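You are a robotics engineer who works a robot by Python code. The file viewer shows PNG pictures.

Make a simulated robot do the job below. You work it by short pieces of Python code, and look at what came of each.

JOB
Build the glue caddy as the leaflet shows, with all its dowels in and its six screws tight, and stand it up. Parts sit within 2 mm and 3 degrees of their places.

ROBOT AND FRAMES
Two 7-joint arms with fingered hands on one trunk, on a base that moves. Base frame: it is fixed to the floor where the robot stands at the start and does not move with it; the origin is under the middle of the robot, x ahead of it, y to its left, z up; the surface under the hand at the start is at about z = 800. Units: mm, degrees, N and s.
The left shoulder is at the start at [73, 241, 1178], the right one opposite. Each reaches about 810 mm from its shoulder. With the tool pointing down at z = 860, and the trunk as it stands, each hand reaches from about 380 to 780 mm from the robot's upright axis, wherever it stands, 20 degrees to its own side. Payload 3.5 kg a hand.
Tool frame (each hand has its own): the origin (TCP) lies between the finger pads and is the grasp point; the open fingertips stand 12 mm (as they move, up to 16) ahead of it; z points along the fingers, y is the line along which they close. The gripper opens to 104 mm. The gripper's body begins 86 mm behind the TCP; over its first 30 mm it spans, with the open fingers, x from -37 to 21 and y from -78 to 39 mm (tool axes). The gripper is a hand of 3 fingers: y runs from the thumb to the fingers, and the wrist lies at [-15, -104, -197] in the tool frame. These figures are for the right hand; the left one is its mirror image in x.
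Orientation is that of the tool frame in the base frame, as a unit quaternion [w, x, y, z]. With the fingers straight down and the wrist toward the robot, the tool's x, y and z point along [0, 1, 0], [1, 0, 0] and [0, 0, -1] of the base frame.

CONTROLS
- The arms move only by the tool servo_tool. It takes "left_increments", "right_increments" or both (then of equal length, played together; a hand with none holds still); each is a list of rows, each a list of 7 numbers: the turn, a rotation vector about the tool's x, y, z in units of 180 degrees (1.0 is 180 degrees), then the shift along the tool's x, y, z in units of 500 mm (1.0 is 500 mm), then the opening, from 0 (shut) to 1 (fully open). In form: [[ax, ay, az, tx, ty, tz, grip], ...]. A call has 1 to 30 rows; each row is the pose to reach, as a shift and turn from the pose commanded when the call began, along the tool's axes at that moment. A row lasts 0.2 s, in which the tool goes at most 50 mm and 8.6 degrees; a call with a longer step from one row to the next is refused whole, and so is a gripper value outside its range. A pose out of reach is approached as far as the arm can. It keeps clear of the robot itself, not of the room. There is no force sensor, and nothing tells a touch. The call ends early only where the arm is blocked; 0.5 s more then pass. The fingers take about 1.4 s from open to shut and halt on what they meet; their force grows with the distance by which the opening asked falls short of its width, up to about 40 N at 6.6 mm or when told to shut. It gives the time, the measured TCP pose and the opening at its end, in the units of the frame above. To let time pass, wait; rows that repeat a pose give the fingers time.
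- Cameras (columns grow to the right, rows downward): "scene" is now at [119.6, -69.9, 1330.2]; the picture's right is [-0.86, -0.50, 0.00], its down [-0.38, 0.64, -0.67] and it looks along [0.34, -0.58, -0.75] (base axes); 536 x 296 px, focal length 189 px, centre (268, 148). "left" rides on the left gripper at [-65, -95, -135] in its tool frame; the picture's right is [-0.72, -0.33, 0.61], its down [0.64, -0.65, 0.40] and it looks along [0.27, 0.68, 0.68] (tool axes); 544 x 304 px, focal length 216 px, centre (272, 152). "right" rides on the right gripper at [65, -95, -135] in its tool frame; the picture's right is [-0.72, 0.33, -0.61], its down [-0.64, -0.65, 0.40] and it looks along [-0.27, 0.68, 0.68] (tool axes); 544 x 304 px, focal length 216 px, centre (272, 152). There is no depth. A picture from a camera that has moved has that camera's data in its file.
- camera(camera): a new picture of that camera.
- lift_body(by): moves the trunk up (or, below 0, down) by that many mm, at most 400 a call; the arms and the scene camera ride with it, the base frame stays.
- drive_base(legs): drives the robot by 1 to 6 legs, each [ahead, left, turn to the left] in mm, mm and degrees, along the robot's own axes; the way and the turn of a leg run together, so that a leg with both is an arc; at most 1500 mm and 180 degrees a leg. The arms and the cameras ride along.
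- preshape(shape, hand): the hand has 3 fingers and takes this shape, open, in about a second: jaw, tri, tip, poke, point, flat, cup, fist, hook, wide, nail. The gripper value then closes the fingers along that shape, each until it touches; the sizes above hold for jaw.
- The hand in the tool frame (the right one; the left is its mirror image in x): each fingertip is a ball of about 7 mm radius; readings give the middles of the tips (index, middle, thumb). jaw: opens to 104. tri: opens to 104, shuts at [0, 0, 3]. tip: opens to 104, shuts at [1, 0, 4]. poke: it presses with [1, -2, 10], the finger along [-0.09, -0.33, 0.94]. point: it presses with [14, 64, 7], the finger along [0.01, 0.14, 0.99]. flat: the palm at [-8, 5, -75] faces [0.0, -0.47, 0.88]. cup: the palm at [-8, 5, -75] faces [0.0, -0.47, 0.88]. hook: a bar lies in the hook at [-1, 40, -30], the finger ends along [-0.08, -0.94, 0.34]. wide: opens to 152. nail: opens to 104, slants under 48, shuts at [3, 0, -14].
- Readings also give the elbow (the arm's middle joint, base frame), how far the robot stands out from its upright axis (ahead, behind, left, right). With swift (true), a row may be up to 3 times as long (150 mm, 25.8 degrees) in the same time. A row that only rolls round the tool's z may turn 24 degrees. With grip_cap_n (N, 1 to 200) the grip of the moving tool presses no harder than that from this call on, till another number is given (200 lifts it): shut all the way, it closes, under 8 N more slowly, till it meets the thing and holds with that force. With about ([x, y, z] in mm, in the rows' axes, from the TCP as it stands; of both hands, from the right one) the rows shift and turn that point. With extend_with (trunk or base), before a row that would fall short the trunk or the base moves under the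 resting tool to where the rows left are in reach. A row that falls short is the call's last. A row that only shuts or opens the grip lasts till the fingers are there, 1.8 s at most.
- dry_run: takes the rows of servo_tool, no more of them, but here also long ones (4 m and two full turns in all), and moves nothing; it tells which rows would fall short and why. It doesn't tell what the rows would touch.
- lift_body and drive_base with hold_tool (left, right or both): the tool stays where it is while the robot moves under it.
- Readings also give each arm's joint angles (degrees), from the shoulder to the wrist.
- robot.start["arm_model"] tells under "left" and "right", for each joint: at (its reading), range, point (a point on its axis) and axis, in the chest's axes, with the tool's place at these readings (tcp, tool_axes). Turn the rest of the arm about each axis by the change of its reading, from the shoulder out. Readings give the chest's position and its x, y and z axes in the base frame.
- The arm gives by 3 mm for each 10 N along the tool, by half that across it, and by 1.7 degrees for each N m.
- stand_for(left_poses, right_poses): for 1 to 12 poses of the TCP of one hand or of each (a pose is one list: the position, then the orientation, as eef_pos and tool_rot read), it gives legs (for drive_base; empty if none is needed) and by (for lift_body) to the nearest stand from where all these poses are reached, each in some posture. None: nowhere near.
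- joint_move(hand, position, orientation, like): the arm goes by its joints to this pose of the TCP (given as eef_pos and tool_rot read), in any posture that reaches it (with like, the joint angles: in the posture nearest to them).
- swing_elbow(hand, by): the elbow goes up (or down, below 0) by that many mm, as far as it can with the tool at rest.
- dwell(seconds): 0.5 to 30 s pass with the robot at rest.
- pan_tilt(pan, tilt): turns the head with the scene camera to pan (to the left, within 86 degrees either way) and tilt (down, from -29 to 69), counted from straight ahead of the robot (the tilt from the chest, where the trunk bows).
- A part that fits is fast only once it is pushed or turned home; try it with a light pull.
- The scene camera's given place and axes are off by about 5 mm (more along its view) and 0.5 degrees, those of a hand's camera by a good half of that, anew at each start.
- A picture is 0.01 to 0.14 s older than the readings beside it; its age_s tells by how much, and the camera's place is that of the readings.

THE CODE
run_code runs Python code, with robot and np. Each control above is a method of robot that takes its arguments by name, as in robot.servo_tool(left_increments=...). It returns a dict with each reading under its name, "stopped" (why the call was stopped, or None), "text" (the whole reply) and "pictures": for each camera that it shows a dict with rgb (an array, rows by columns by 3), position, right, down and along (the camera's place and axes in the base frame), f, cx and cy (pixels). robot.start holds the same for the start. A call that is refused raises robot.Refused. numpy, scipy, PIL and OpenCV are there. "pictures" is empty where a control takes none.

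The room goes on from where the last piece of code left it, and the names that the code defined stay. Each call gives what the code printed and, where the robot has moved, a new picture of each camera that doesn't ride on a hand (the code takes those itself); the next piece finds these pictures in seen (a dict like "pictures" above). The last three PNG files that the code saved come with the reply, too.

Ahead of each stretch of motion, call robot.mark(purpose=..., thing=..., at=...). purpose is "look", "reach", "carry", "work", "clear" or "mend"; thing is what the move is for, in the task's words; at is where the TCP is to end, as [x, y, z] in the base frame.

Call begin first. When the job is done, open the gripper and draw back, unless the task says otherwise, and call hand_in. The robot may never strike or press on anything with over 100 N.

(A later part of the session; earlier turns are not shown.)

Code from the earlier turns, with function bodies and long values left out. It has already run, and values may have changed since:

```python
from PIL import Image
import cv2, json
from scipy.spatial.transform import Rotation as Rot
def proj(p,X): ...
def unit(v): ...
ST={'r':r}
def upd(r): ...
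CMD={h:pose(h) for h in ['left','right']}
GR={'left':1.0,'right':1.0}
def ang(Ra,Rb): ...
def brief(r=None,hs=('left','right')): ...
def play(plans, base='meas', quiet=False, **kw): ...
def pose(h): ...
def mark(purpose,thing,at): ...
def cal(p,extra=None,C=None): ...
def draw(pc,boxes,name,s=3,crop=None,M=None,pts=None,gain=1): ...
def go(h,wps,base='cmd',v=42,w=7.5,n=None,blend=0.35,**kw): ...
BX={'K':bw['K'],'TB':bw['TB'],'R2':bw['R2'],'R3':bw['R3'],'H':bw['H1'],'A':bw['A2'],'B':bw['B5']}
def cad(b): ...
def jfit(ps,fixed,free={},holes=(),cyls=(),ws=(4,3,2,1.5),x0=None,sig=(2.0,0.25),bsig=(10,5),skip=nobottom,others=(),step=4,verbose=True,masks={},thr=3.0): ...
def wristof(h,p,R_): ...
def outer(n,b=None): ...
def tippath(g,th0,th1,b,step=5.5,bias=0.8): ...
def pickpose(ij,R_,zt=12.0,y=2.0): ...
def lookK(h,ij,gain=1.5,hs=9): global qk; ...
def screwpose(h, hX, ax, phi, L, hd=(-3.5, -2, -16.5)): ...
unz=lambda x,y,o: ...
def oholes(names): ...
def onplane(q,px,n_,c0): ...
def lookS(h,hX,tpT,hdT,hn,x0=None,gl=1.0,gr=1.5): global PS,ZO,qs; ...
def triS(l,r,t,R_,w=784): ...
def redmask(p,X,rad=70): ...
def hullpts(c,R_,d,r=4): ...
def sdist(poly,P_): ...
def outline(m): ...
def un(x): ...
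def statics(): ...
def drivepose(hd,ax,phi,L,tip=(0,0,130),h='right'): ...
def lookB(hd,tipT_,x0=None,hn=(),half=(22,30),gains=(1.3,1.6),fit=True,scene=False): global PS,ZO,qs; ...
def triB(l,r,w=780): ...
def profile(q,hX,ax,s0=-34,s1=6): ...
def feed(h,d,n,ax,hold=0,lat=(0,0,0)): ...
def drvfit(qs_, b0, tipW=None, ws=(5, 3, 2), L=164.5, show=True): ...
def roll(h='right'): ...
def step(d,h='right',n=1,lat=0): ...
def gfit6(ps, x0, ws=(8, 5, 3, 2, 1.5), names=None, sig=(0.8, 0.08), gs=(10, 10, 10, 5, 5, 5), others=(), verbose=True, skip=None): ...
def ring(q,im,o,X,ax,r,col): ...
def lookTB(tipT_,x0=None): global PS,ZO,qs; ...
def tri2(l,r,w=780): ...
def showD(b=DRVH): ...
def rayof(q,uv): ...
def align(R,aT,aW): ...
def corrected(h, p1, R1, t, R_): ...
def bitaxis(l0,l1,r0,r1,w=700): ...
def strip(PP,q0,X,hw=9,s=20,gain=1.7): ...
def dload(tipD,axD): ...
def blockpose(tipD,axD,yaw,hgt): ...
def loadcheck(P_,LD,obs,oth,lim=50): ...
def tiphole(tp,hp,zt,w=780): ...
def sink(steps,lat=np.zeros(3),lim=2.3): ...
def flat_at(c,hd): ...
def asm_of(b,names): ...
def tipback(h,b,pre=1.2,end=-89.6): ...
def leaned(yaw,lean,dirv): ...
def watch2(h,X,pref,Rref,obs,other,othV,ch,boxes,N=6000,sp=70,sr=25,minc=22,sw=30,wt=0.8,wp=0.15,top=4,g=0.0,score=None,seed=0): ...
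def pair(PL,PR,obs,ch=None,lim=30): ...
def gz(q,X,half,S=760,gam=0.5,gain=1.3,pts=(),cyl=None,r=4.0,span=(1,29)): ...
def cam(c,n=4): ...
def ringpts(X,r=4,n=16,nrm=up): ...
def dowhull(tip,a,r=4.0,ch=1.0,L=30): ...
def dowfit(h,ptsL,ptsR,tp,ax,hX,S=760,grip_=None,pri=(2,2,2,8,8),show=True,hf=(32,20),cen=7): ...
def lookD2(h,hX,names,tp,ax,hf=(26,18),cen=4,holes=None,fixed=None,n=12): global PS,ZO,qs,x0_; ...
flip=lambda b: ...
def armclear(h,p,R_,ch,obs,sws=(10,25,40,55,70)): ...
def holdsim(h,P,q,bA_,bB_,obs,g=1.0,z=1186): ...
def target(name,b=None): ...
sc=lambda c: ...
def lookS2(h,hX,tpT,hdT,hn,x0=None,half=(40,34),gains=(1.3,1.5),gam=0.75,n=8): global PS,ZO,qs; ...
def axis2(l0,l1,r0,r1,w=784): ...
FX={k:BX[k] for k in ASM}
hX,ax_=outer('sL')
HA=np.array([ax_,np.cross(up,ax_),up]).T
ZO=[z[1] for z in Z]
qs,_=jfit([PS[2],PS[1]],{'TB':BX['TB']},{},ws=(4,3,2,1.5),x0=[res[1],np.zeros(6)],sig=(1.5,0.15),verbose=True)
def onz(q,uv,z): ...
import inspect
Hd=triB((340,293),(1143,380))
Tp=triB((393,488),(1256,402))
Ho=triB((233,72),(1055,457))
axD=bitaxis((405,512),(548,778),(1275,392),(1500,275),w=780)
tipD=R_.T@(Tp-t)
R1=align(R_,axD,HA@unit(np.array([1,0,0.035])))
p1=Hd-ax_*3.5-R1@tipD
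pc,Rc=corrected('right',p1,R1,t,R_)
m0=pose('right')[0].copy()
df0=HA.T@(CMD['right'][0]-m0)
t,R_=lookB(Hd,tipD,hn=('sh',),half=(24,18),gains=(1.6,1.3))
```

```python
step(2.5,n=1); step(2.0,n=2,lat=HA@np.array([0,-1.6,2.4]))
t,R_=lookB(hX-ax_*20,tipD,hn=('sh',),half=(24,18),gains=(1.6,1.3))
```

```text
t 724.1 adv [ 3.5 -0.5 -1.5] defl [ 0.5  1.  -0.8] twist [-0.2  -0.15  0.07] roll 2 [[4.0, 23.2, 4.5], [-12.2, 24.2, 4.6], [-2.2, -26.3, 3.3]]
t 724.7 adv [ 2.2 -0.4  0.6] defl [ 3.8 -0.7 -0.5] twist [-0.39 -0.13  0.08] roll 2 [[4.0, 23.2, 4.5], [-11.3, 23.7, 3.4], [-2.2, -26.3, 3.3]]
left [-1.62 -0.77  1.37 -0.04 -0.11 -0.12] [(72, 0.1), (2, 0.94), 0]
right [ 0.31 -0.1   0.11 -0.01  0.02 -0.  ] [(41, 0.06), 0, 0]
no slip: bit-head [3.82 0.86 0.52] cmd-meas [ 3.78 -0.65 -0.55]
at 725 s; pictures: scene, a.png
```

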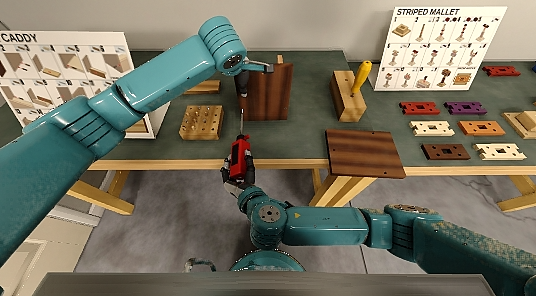

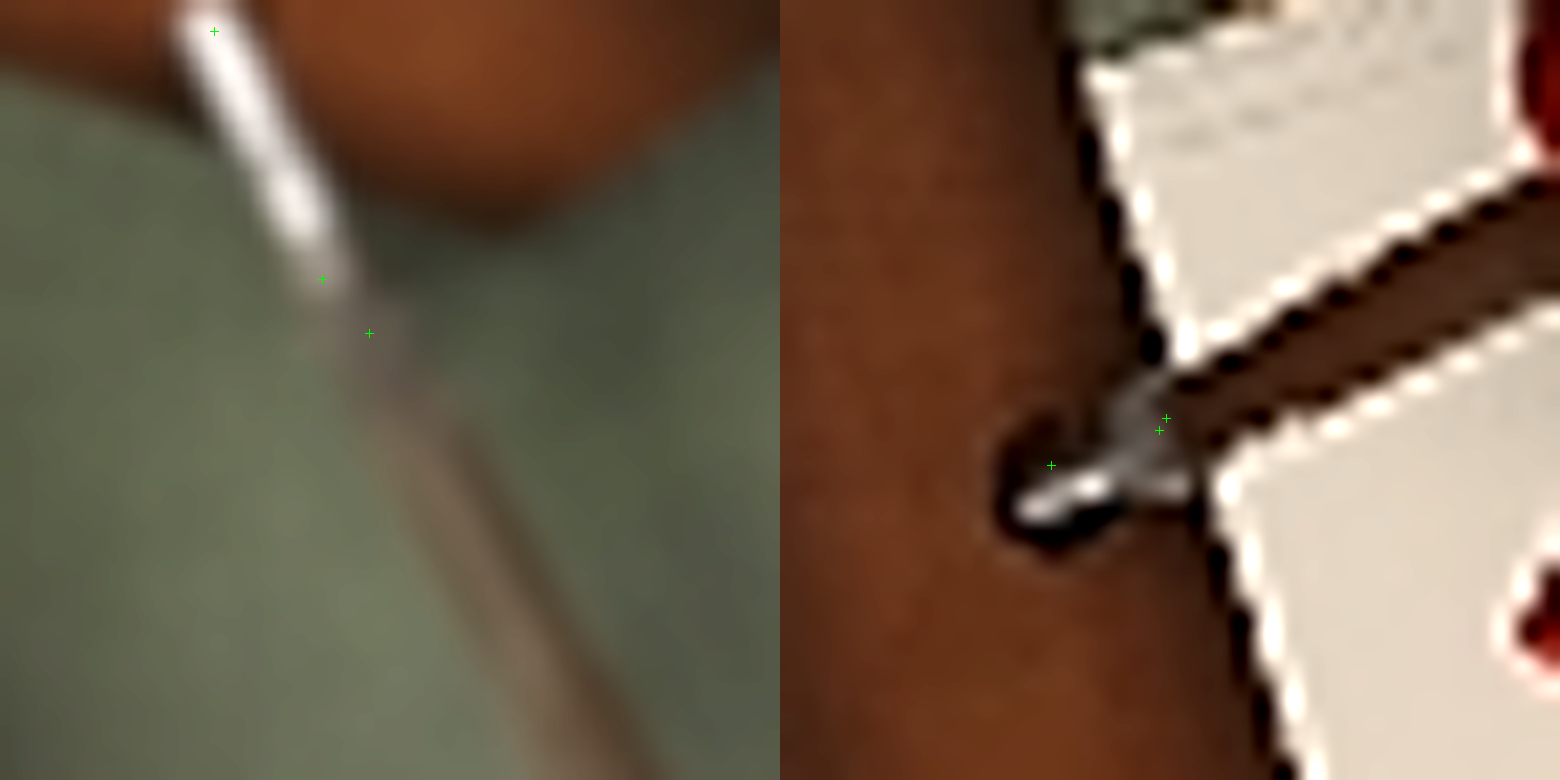

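```python
step(8.0,n=4,lat=HA@np.array([0,-0.4,1.8]))
t,R_=lookB(hX-ax_*17,tipD,hn=('sh',),half=(24,18),gains=(1.6,1.3))
print(ST['r']['left_fingertips'],(CMD['left'][0]-pose('left')[0]).round(1))
```

```text
t 726.5 adv [8.  0.2 0.5] defl [ 6.1 -1.6  1.4] twist [-0.46 -0.17 -0.  ] roll 1 [[4.7, 22.0, 3.7], [-11.7, 23.3, 3.6], [-3.0, -27.0, 2.7]]
left [-1.64 -0.71  1.47 -0.04 -0.09 -0.15] [(74, 0.11), (2, 0.97), 0]
right [ 0.61 -0.35 -0.46  0.    0.02 -0.01] [(40, 0.05), 0, 0]
no slip: bit-head [ 3.85  2.51 -0.2 ] cmd-meas [ 6.06 -1.65  1.35]
[[-7.1, 10.7, 4.4], [7.3, 12.2, 2.8], [0.2, -14.0, 2.2]] [ -1.1  -1.1 -15.8]
at 728 s; pictures: scene, a.png
```

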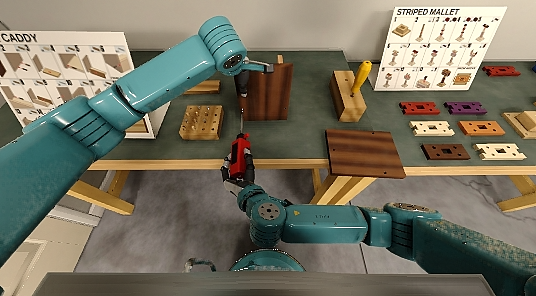

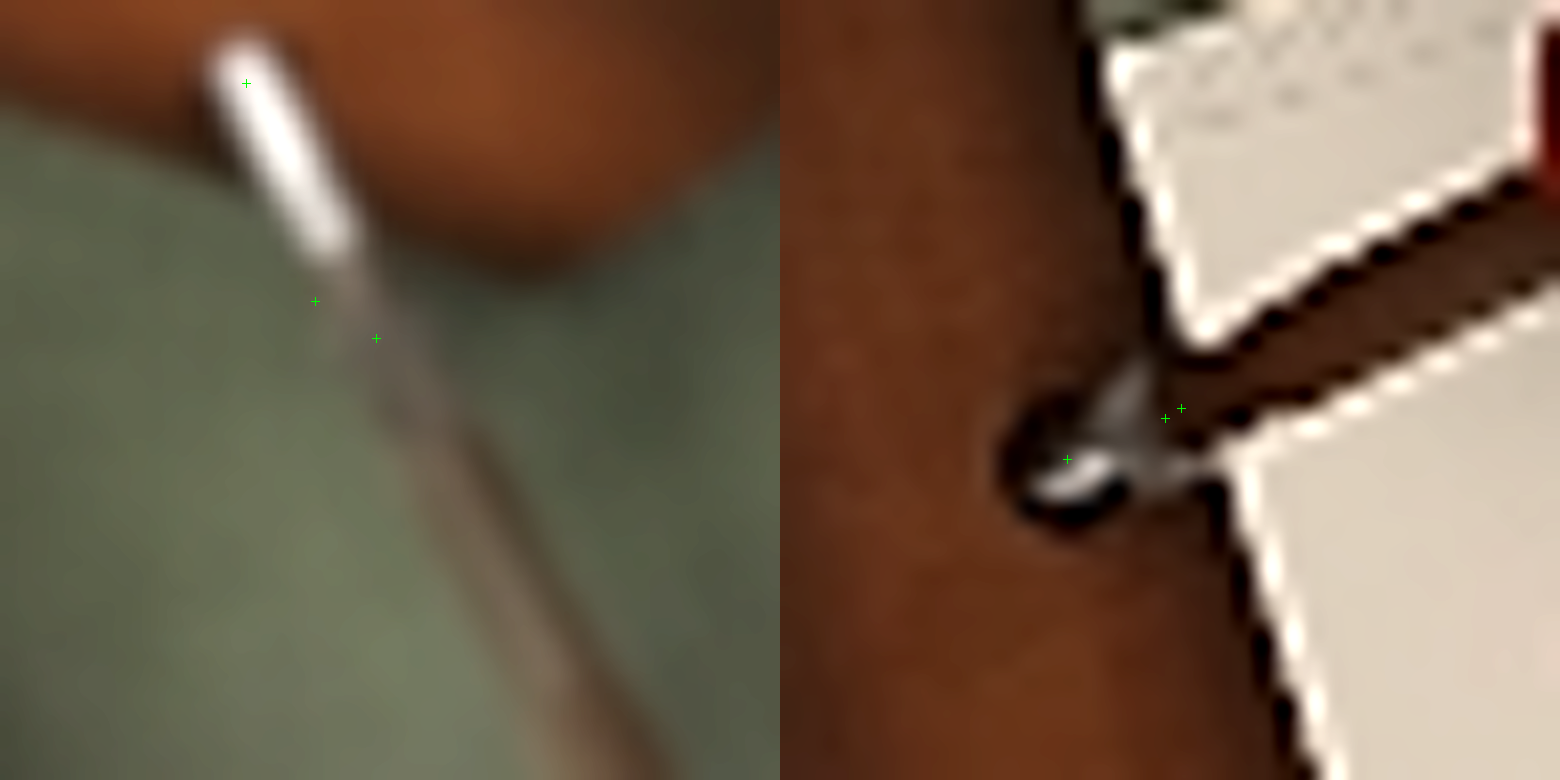

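```python
step(9.0,n=5,lat=HA@np.array([0,-1.3,1.2]))
t,R_=lookB(hX-ax_*11,tipD,hn=('sh',),half=(24,18),gains=(1.6,1.3))
print(ST['r']['left_fingertips'],(CMD['left'][0]-pose('left')[0]).round(1))
```

```text
t 731.2 adv [13.4 -0.3  1.5] defl [ 9.6 -2.4  1.6] twist [-0.8   0.12 -0.18] roll -7 [[6.7, 20.9, 4.0], [-9.9, 25.4, 3.9], [-7.6, -25.7, 2.1]]
left [-2.94 -1.12  1.91 -0.04 -0.03 -0.27] [(74, 0.08), (2, 1.34), 0]
right [ 0.84 -0.51 -0.74  0.    0.03 -0.01] [(38, 0.06), 0, 0]
no slip: bit-head [ 3.58  2.31 -1.95] cmd-meas [ 9.58 -2.41  1.55]
[[-7.1, 10.7, 4.4], [7.3, 12.2, 2.8], [0.2, -14.0, 2.2]] [ -2.1  -2.6 -14.9]
at 732 s; pictures: scene, a.png
```

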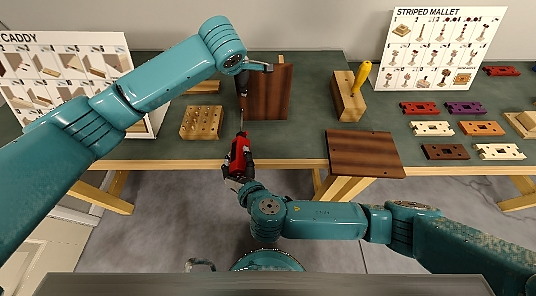

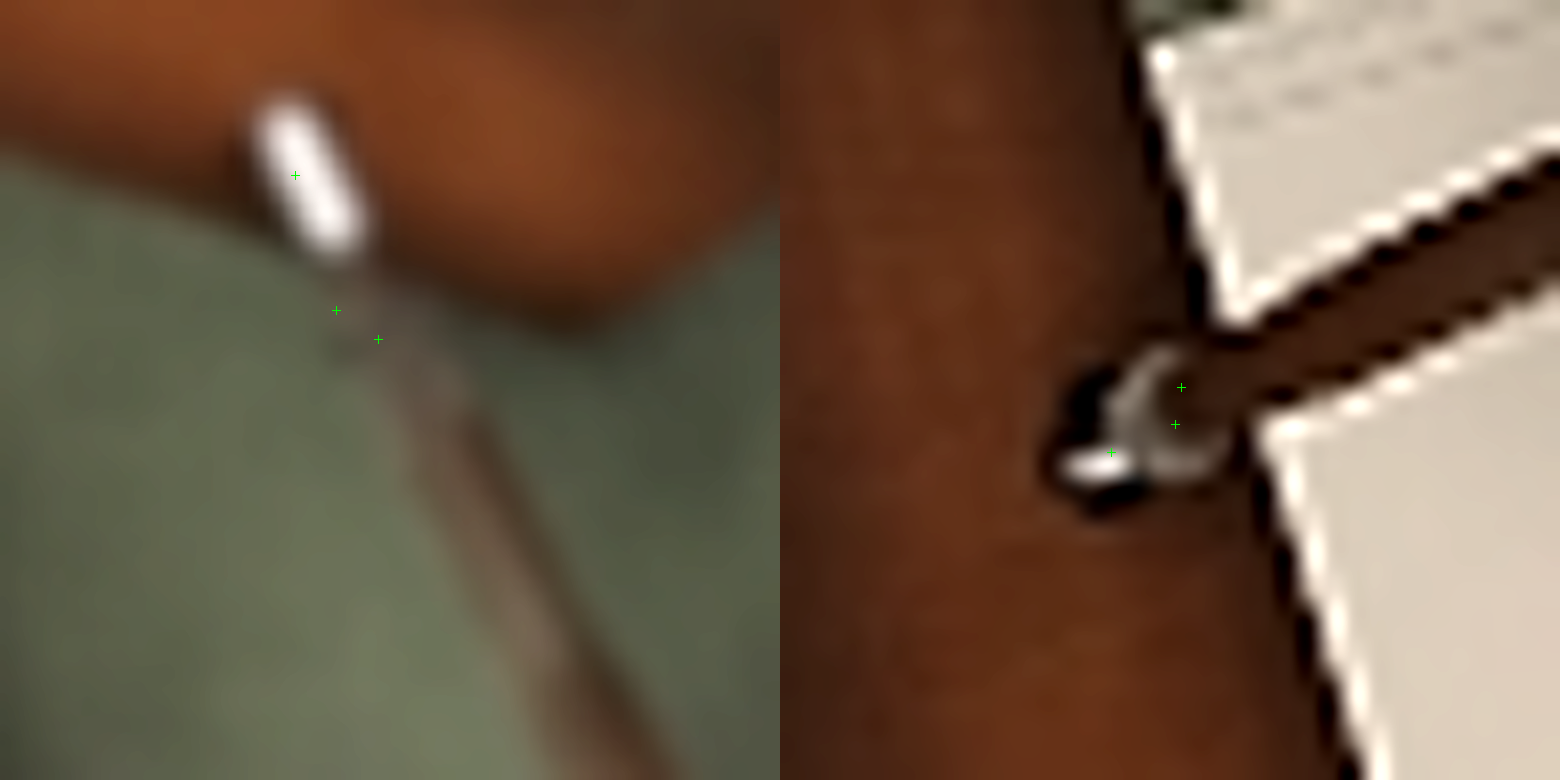

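```python
def step2(d,n=1,lat=0,dl=np.zeros(3)):
    p0,R0=CMD['right']; p1,R1=CMD['left']
    play({'right':[(p0+(ax_*d+lat)*(k+1)/n,R0,GR['right']) for k in range(n)],'left':[(p1+np.array(dl)*min(1,(k+1)/max(1,n//2)),R1,GR['left']) for k in range(n)]},'cmd',quiet=True)
    h='right'; adv=HA.T@(pose(h)[0]-m0); df=HA.T@(CMD[h][0]-pose(h)[0])
    print('t',ST['r']['t'],'adv',adv.round(1),'defl',df.round(1),'roll',round(roll()),'left defl',(CMD['left'][0]-pose('left')[0]).round(1),'at',pose('left')[0].round(1)); return adv[0],df[0]
step2(10.0,n=6,lat=HA@np.array([0,-0.5,1.5]),dl=[-1.5,0,-5])
t,R_=lookB(hX-ax_*4,tipD,hn=('sh',),half=(24,18),gains=(1.6,1.3),fit=False)
```

```text
t 736.2 adv [22.3 -0.8  1.1] defl [10.8 -2.5  3.5] roll -10 left defl [ -4.1   0.5 -21.4] at [ 553.  -314.2  928.6]
no slip: bit-head [ 3.92  4.25 -1.12] cmd-meas [10.76 -2.46  3.45]
at 738 s; pictures: scene, a.png
```

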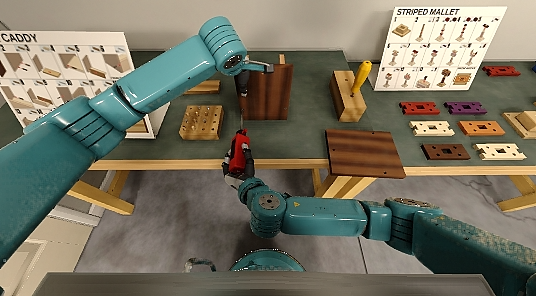

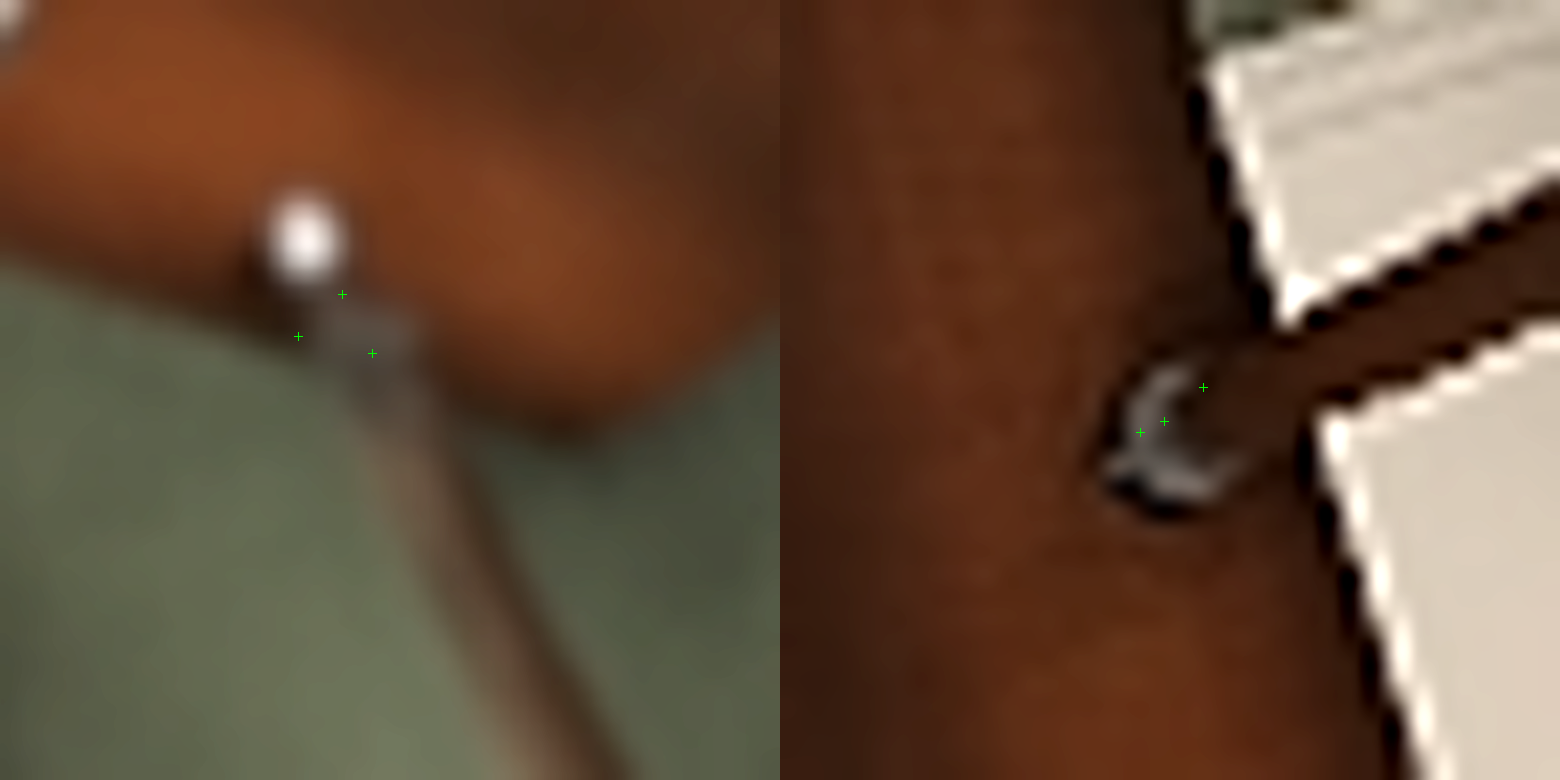

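```python
a,d=step2(12.0,n=6,lat=HA@np.array([0,-1.0,1.5]),dl=[-1,0,-1])
for k in range(3):
    if d>=15.8: break
    a,d=step2(min(4,17-d),n=1,lat=HA@np.array([0,0,0.3]))
t,R_=lookB(hX+ax_*2,tipD,hn=('sh',),half=(24,18),gains=(1.6,1.6),fit=False)
PP=[cam('right',1) for _ in range(4)]
Image.fromarray(strip(PP,qs[1],hX+ax_*2,hw=9,s=20)).save('b.png')
```

```text
t 741.3 adv [28.6  0.5  1.9] defl [16.4 -4.8  4.2] roll -29 left defl [ -5.9   0.1 -20.7] at [ 553.8 -313.8  926.9]
no slip: bit-head [ 5.27  6.53 -4.46] cmd-meas [16.45 -4.79  4.15]
at 742 s; pictures: scene, a.png, b.png
```

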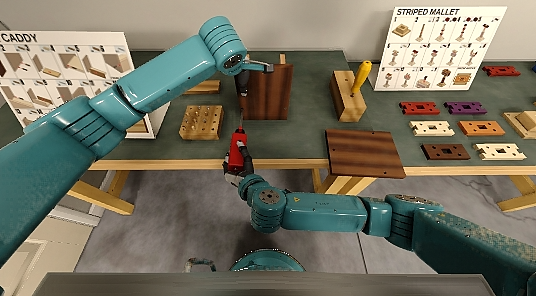

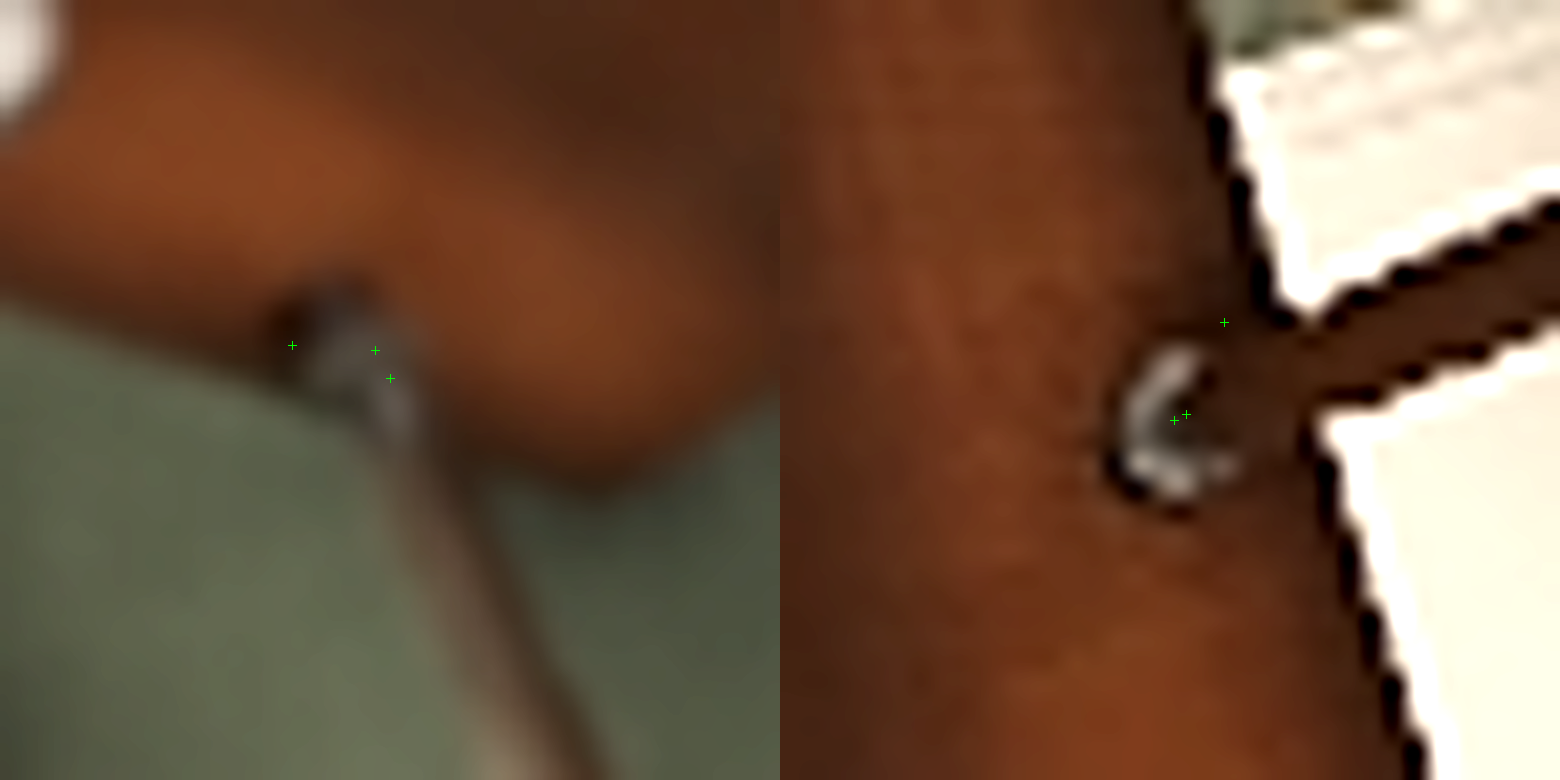

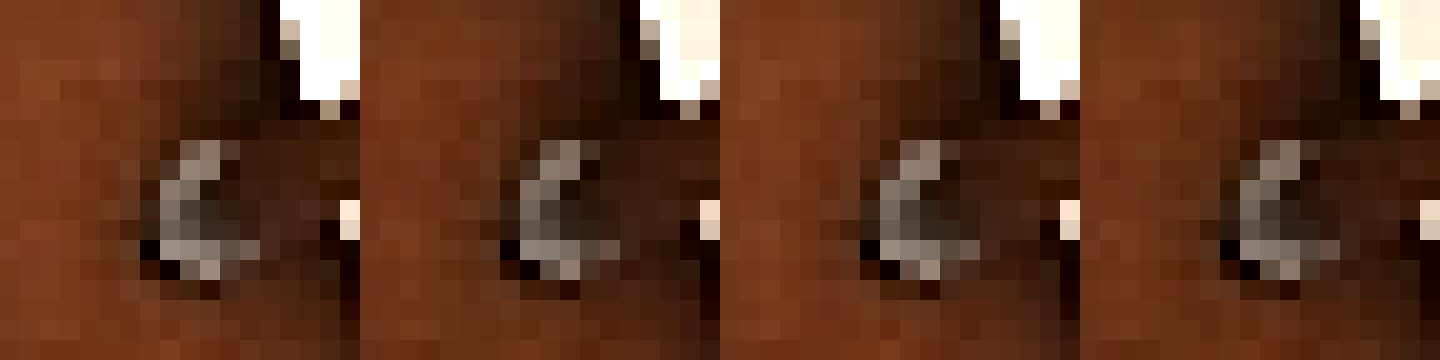

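```python
PS=[cam('left',12),cam('right',12)]
qs,_=jfit(PS,FX,{},holes=oholes(('sh',)),ws=(6,4,3,2,1.5),x0=[np.zeros(6)]*2,sig=(4,0.8),verbose=True)
Oo,Ao=cad(FX['B']); hL=Oo+Ao@[71,58,-18]; hR=Oo+Ao@[-71,58,-18]; print(hL,hX)
def ring(c,r=4.4): return [c+r*(np.cos(a)*Ao[:,0]+np.sin(a)*Ao[:,1]) for a in np.linspace(0,2*np.pi,8,endpoint=False)]
Z=[[gz(q,c,12,S=500,gam=0.6,gain=1.5,pts=ring(c))[0] for c in (hL,hR)] for q in qs]
Image.fromarray(np.vstack([np.hstack(z) for z in Z])).save('a.png')
Image.fromarray(np.vstack([draw(q,FX,None,2,gain=1.3) for q in qs])).save('b.png')
```

```text
left [-2.43  0.24  1.11 -0.04  0.28 -0.87] [(79, 0.06), 0, 0]
right [ 0.84 -0.24  0.37 -0.01  0.28  0.2 ] [(23, 0.06), 0, 0]
[ 542.2  -300.52  858.2 ] [ 542.2  -300.52  858.2 ]
at 742 s; pictures: a.png, b.png
```

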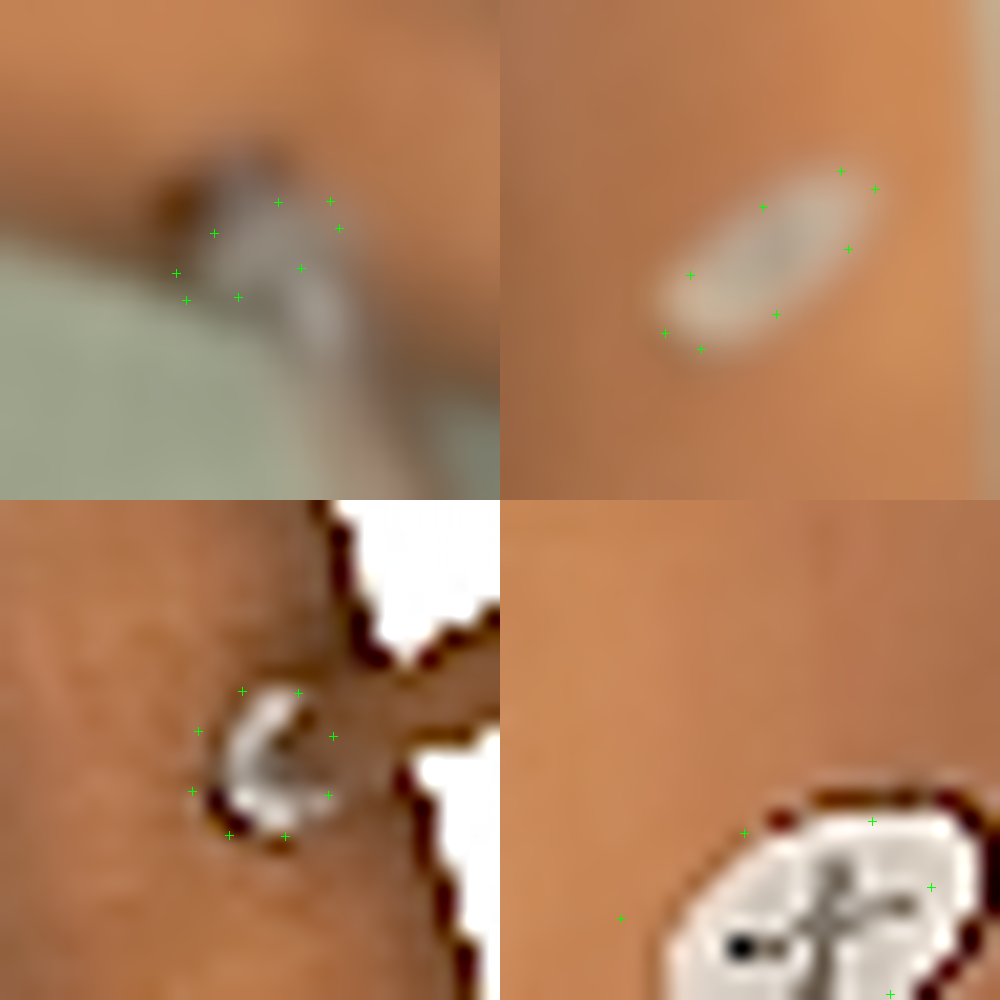

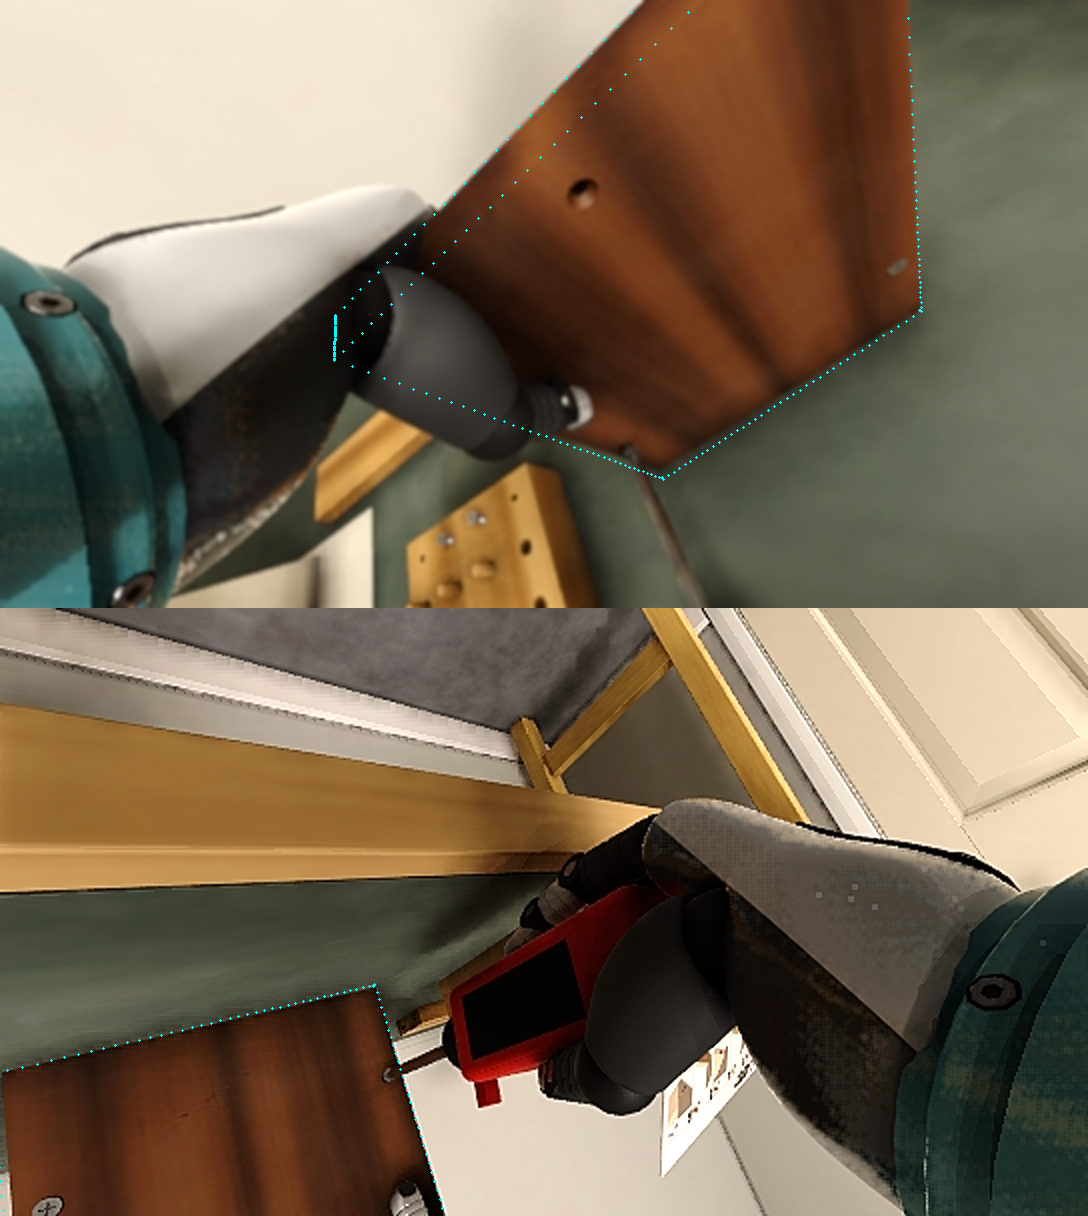

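```python
P_old=PS
a,d=step2(2.5,n=3,lat=HA@np.array([0,-0.6,0.7]))
PS=[cam('left',12),cam('right',12)]
qs2=[cal(p,q['x']) for p,q in zip(PS,qs)]
Z=[[gz(q,hL,12,S=500,gam=0.6,gain=1.5,pts=ring(hL))[0] for q in qq] for qq in (qs,qs2)]
Image.fromarray(np.vstack([np.hstack(z) for z in Z])).save('a.png'); print(ST['r']['right_fingertips'])
```

```text
t 742.4 adv [31.3 -0.6  0.7] defl [16.2 -4.2  6.1] roll -36 left defl [ -7.4  -0.3 -21.8] at [ 555.3 -313.4  928. ]
[[9.1, 13.4, 1.7], [-6.0, 27.4, 3.8], [-25.2, -22.3, -2.7]]
at 742 s; pictures: scene, a.png
```

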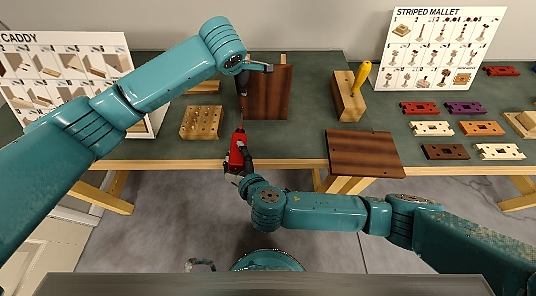

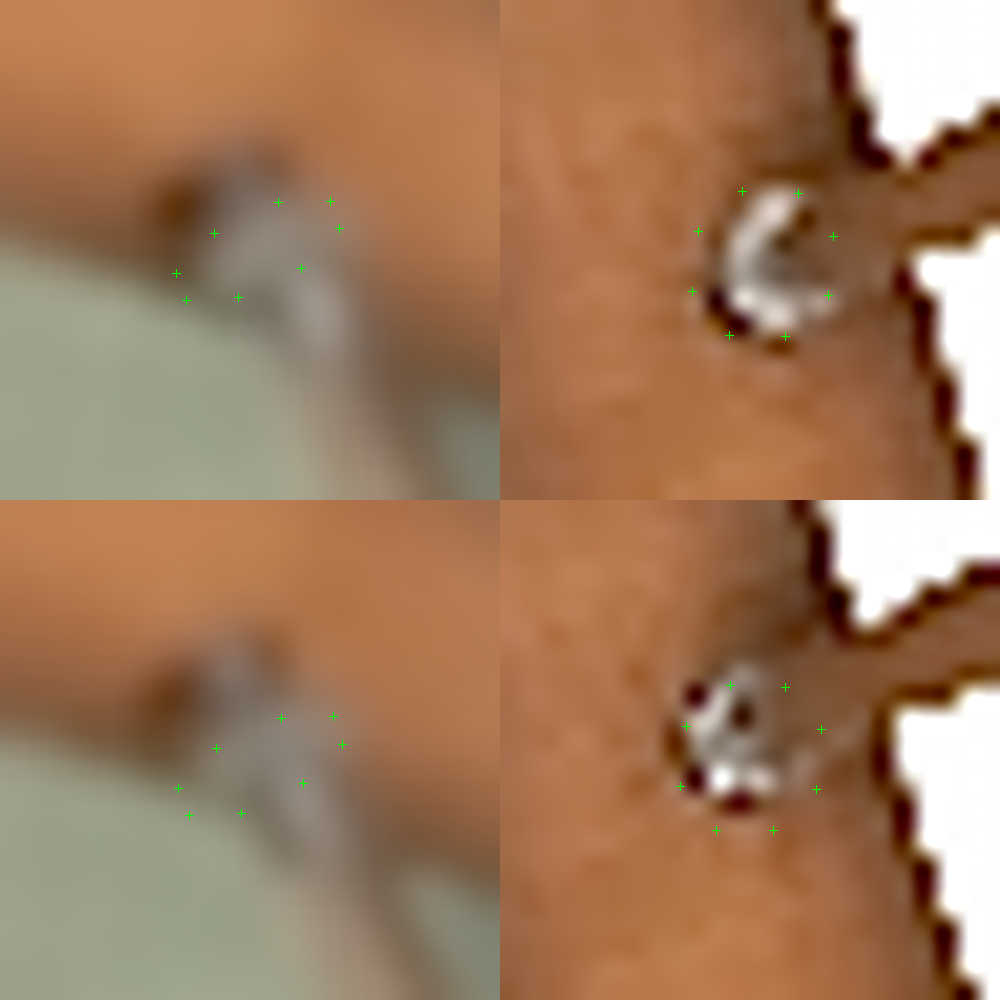

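```python
qs=qs2
upd(robot.dwell(seconds=1.5)); brief(ST['r'],('right','left')); print(roll(),HA.T@(CMD['right'][0]-pose('right')[0]))
PS=[cam('left',12),cam('right',12)]
qs2=[cal(p,q['x'] if 'x' in q else None) for p,q in zip(PS,qs)]
Z=[[gz(q,hL+ax_*2,12,S=500,gam=0.6,gain=1.5)[0] for q in qq] for qq in (qs,qs2)]
Image.fromarray(np.vstack([np.hstack(z) for z in Z])).save('a.png'); print(ST['r']['right_fingertips'])
```

```text
right p [ 394.29 -305.61  851.  ] z [ 1.    0.04 -0.02] y [-0.05  0.78 -0.63] open 27.1 cmd-meas [16.2  -4.1   5.55] 2.55 q [40.0, 13.0, -85.8, 107.2, -26.5, -61.5, -53.4]
left p [ 555.04 -313.38  928.  ] z [ 0.02 -0.   -1.  ] y [1.   0.04 0.02] open 9.9 cmd-meas [ -7.16  -0.3  -21.8 ] 0.98 q [72.3, 17.7, -64.4, 87.8, 30.4, -86.2, 60.6]
t 744.0 stopped None
-35.89372604156796 [16.   -4.82  5.55]
[[9.1, 13.4, 1.7], [-6.0, 27.4, 3.8], [-25.2, -22.3, -2.7]]
at 744 s; pictures: scene, a.png
```

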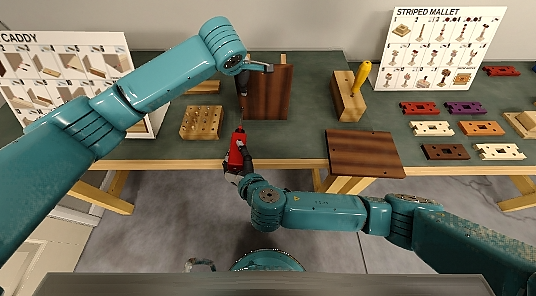

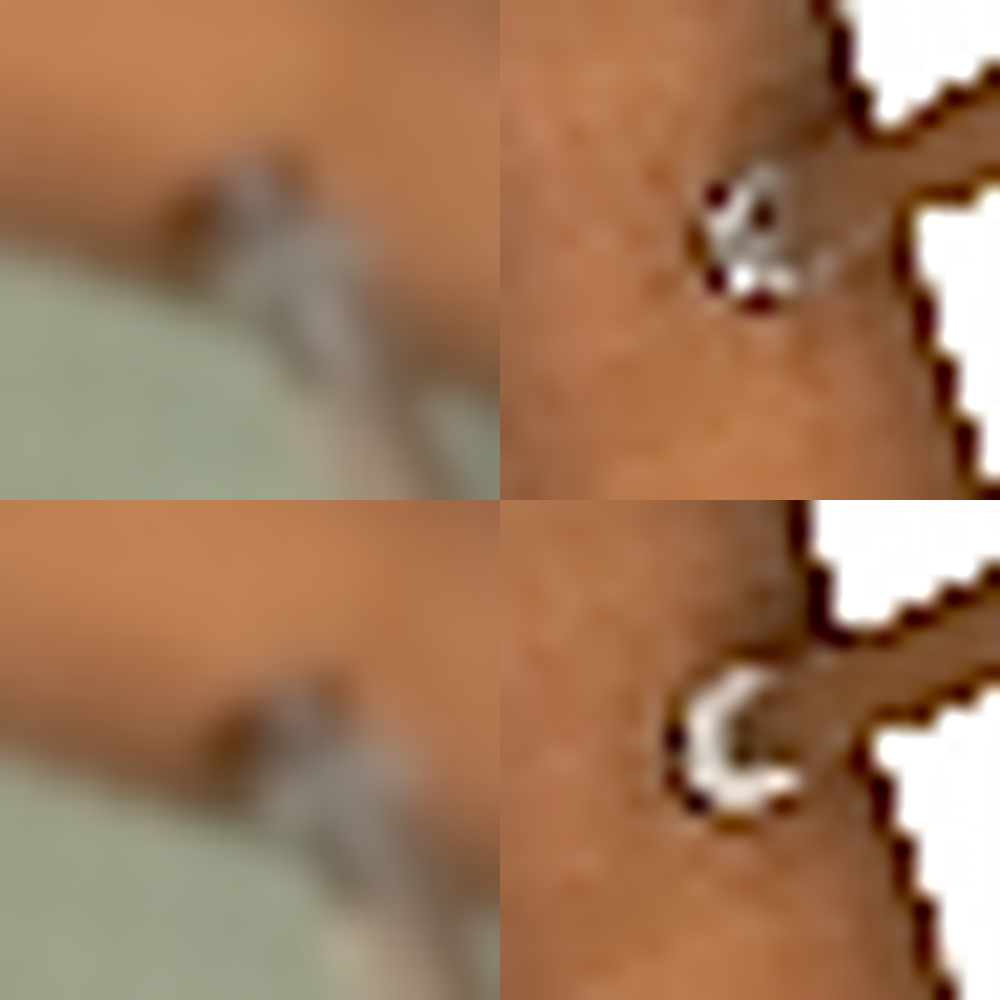

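```python
SER=[PS[1]]; SERL=[PS[0]]
for k in range(2):
    upd(robot.dwell(seconds=0.5)); SER.append(cam('right',8)); SERL.append(cam('left',8))
def crop(p,c,hw,S=500,gam=0.6,gain=1.6):
    im=p['rgbf'][c[1]-hw:c[1]+hw,c[0]-hw:c[0]+hw]; return np.clip(cv2.resize(np.clip(gain*(im/255)**gam,0,1).astype(np.float32),(S,S),interpolation=cv2.INTER_CUBIC)*255,0,255).astype(np.uint8)
c1=proj(cal(SER[0]),hL).astype(int)+[12,-3]; c0=proj(cal(SERL[0]),hL).astype(int)+[5,10]
Image.fromarray(np.vstack([np.hstack([crop(p,c1,22) for p in SER]),np.hstack([crop(p,c0,22) for p in SERL])])).save('a.png')
Image.fromarray(cv2.resize(SER[-1]['rgb'],None,fx=2.5,fy=2.5,interpolation=cv2.INTER_CUBIC)).save('b.png'); brief(ST['r'],('right',))
```

```text
right p [ 394.78 -303.59  850.6 ] z [ 1.    0.04 -0.02] y [-0.05  0.78 -0.63] open 27.5 cmd-meas [15.71 -6.12  5.95] 2.6 q [40.0, 13.0, -85.8, 107.2, -26.5, -61.5, -53.4]
t 745.4 stopped None
at 745 s; pictures: scene, a.png, b.png
```

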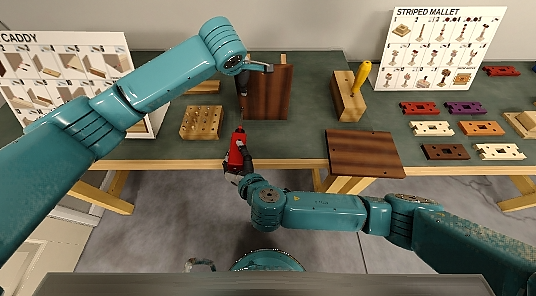

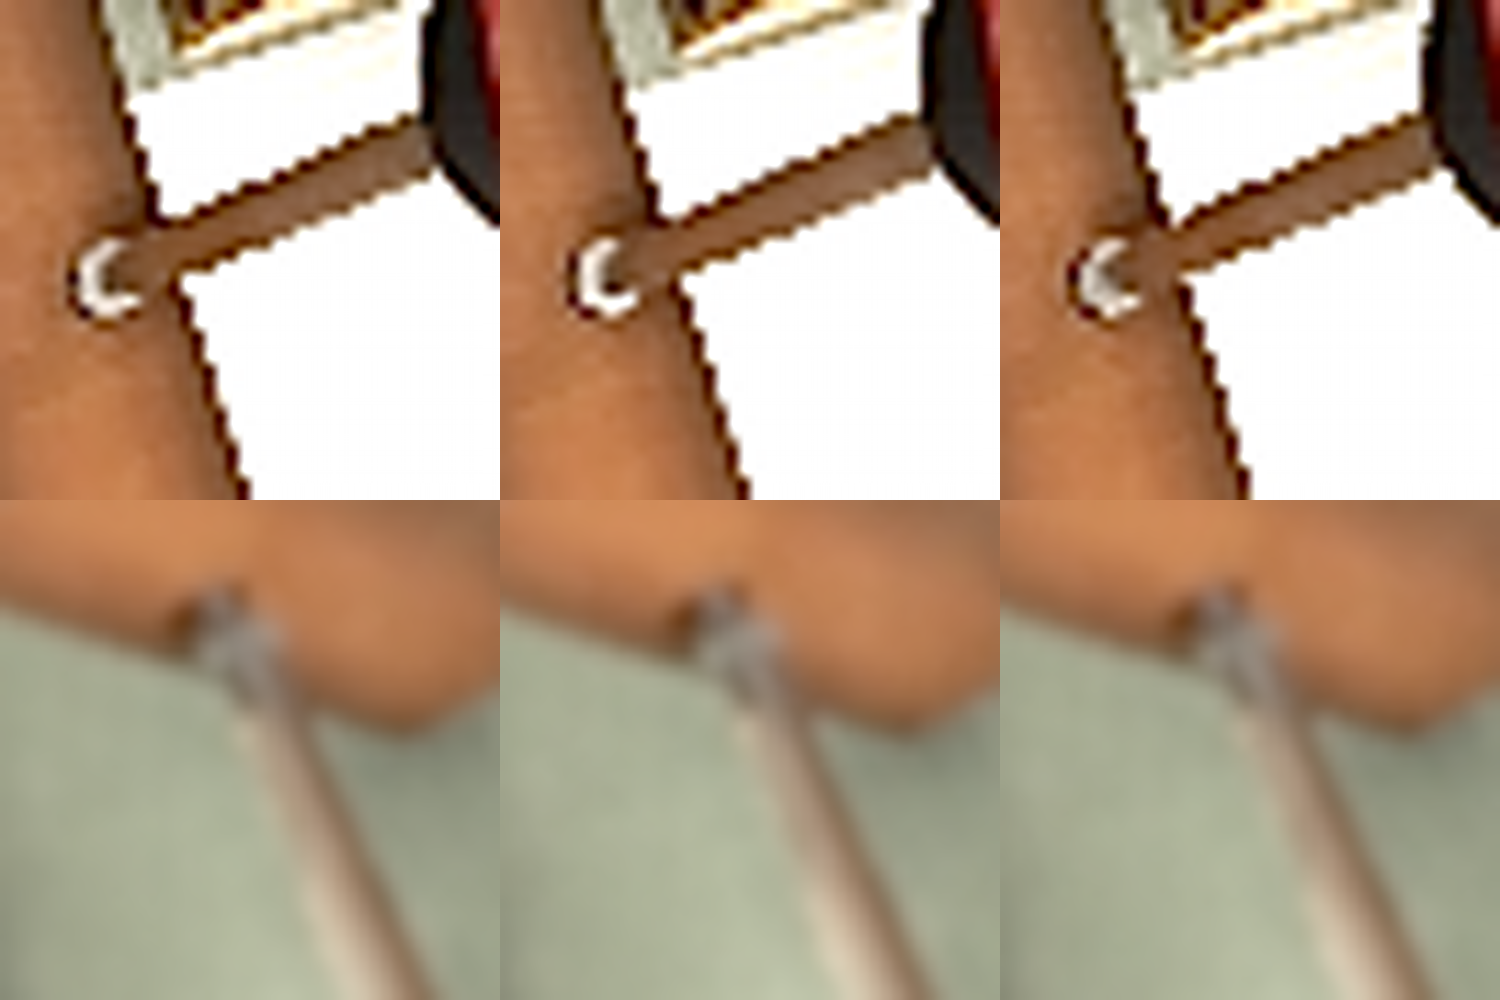

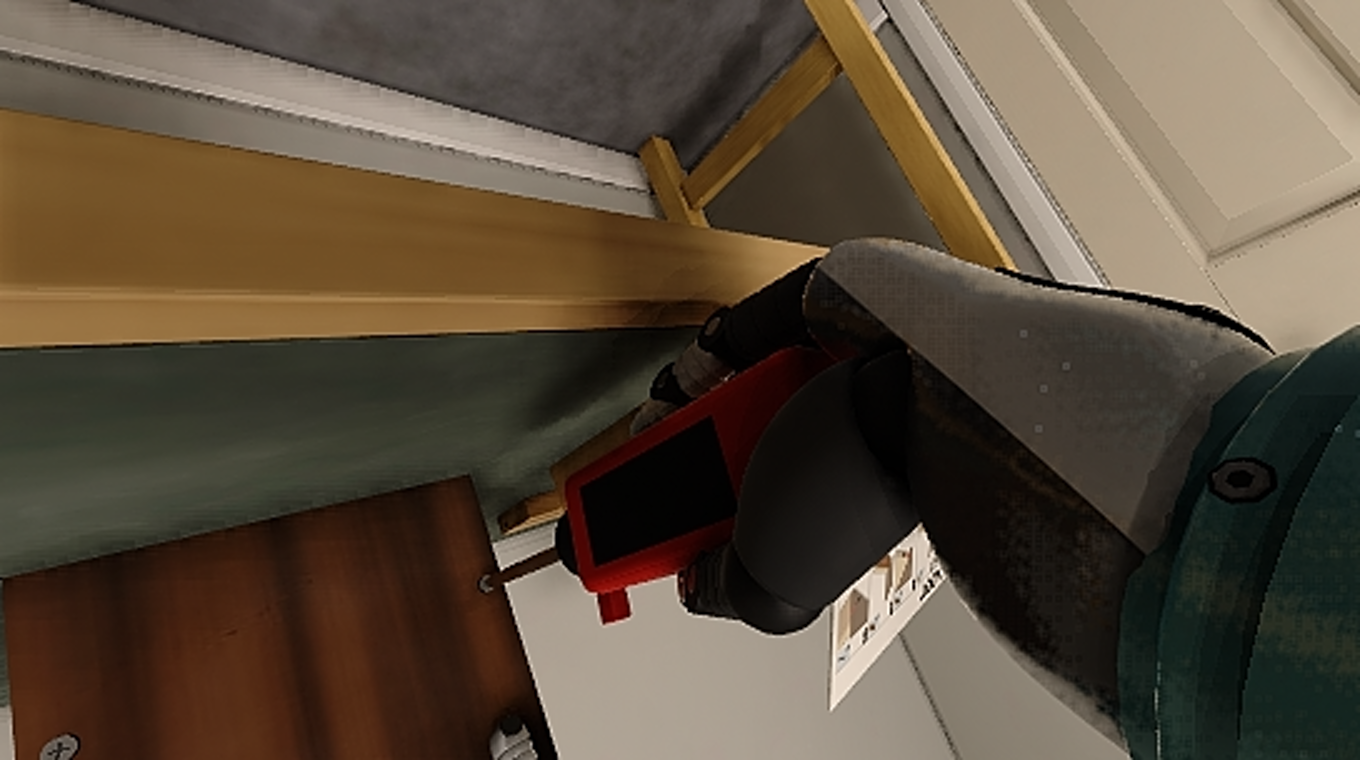

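```python
tw=np.degrees(Rot.from_matrix(CMD['right'][1].T@pose('right')[1]).as_rotvec()); print('twist tool',tw.round(2),'hole frame',(HA.T@CMD['right'][1]@tw).round(2))
PS=[SERL[-1],SER[-1]]
qs,_=jfit(PS,FX,{},holes=oholes(('sh',)),ws=(6,4,3,2,1.5),x0=[np.zeros(6)]*2,sig=(4,0.8),verbose=True); t,R_=qs[1]['tcp']
Z=[gz(q,hL-ax_*d_,hf,S=780,gam=0.7,gain=g_,pts=[hL-ax_*k for k in (0,20,40,60)]) for q,hf,d_,g_ in zip(qs,(44,26),(28,25),(1.4,1.15))]; ZO=ZO3=[z[1] for z in Z]
Image.fromarray(np.hstack([z[0] for z in Z])).save('a.png')
```

```text
twist tool [-2.3   0.57 -1.06] hole frame [-1.03  1.9   1.45]
left [-1.69 -1.03 -2.24 -0.15  0.26 -1.24] [(68, 0.1), (2, 0.04), 0]
right [ 0.81 -0.23  0.35 -0.08  0.36  0.42] [(23, 0.06), 0, 0]
at 745 s; pictures: a.png
```

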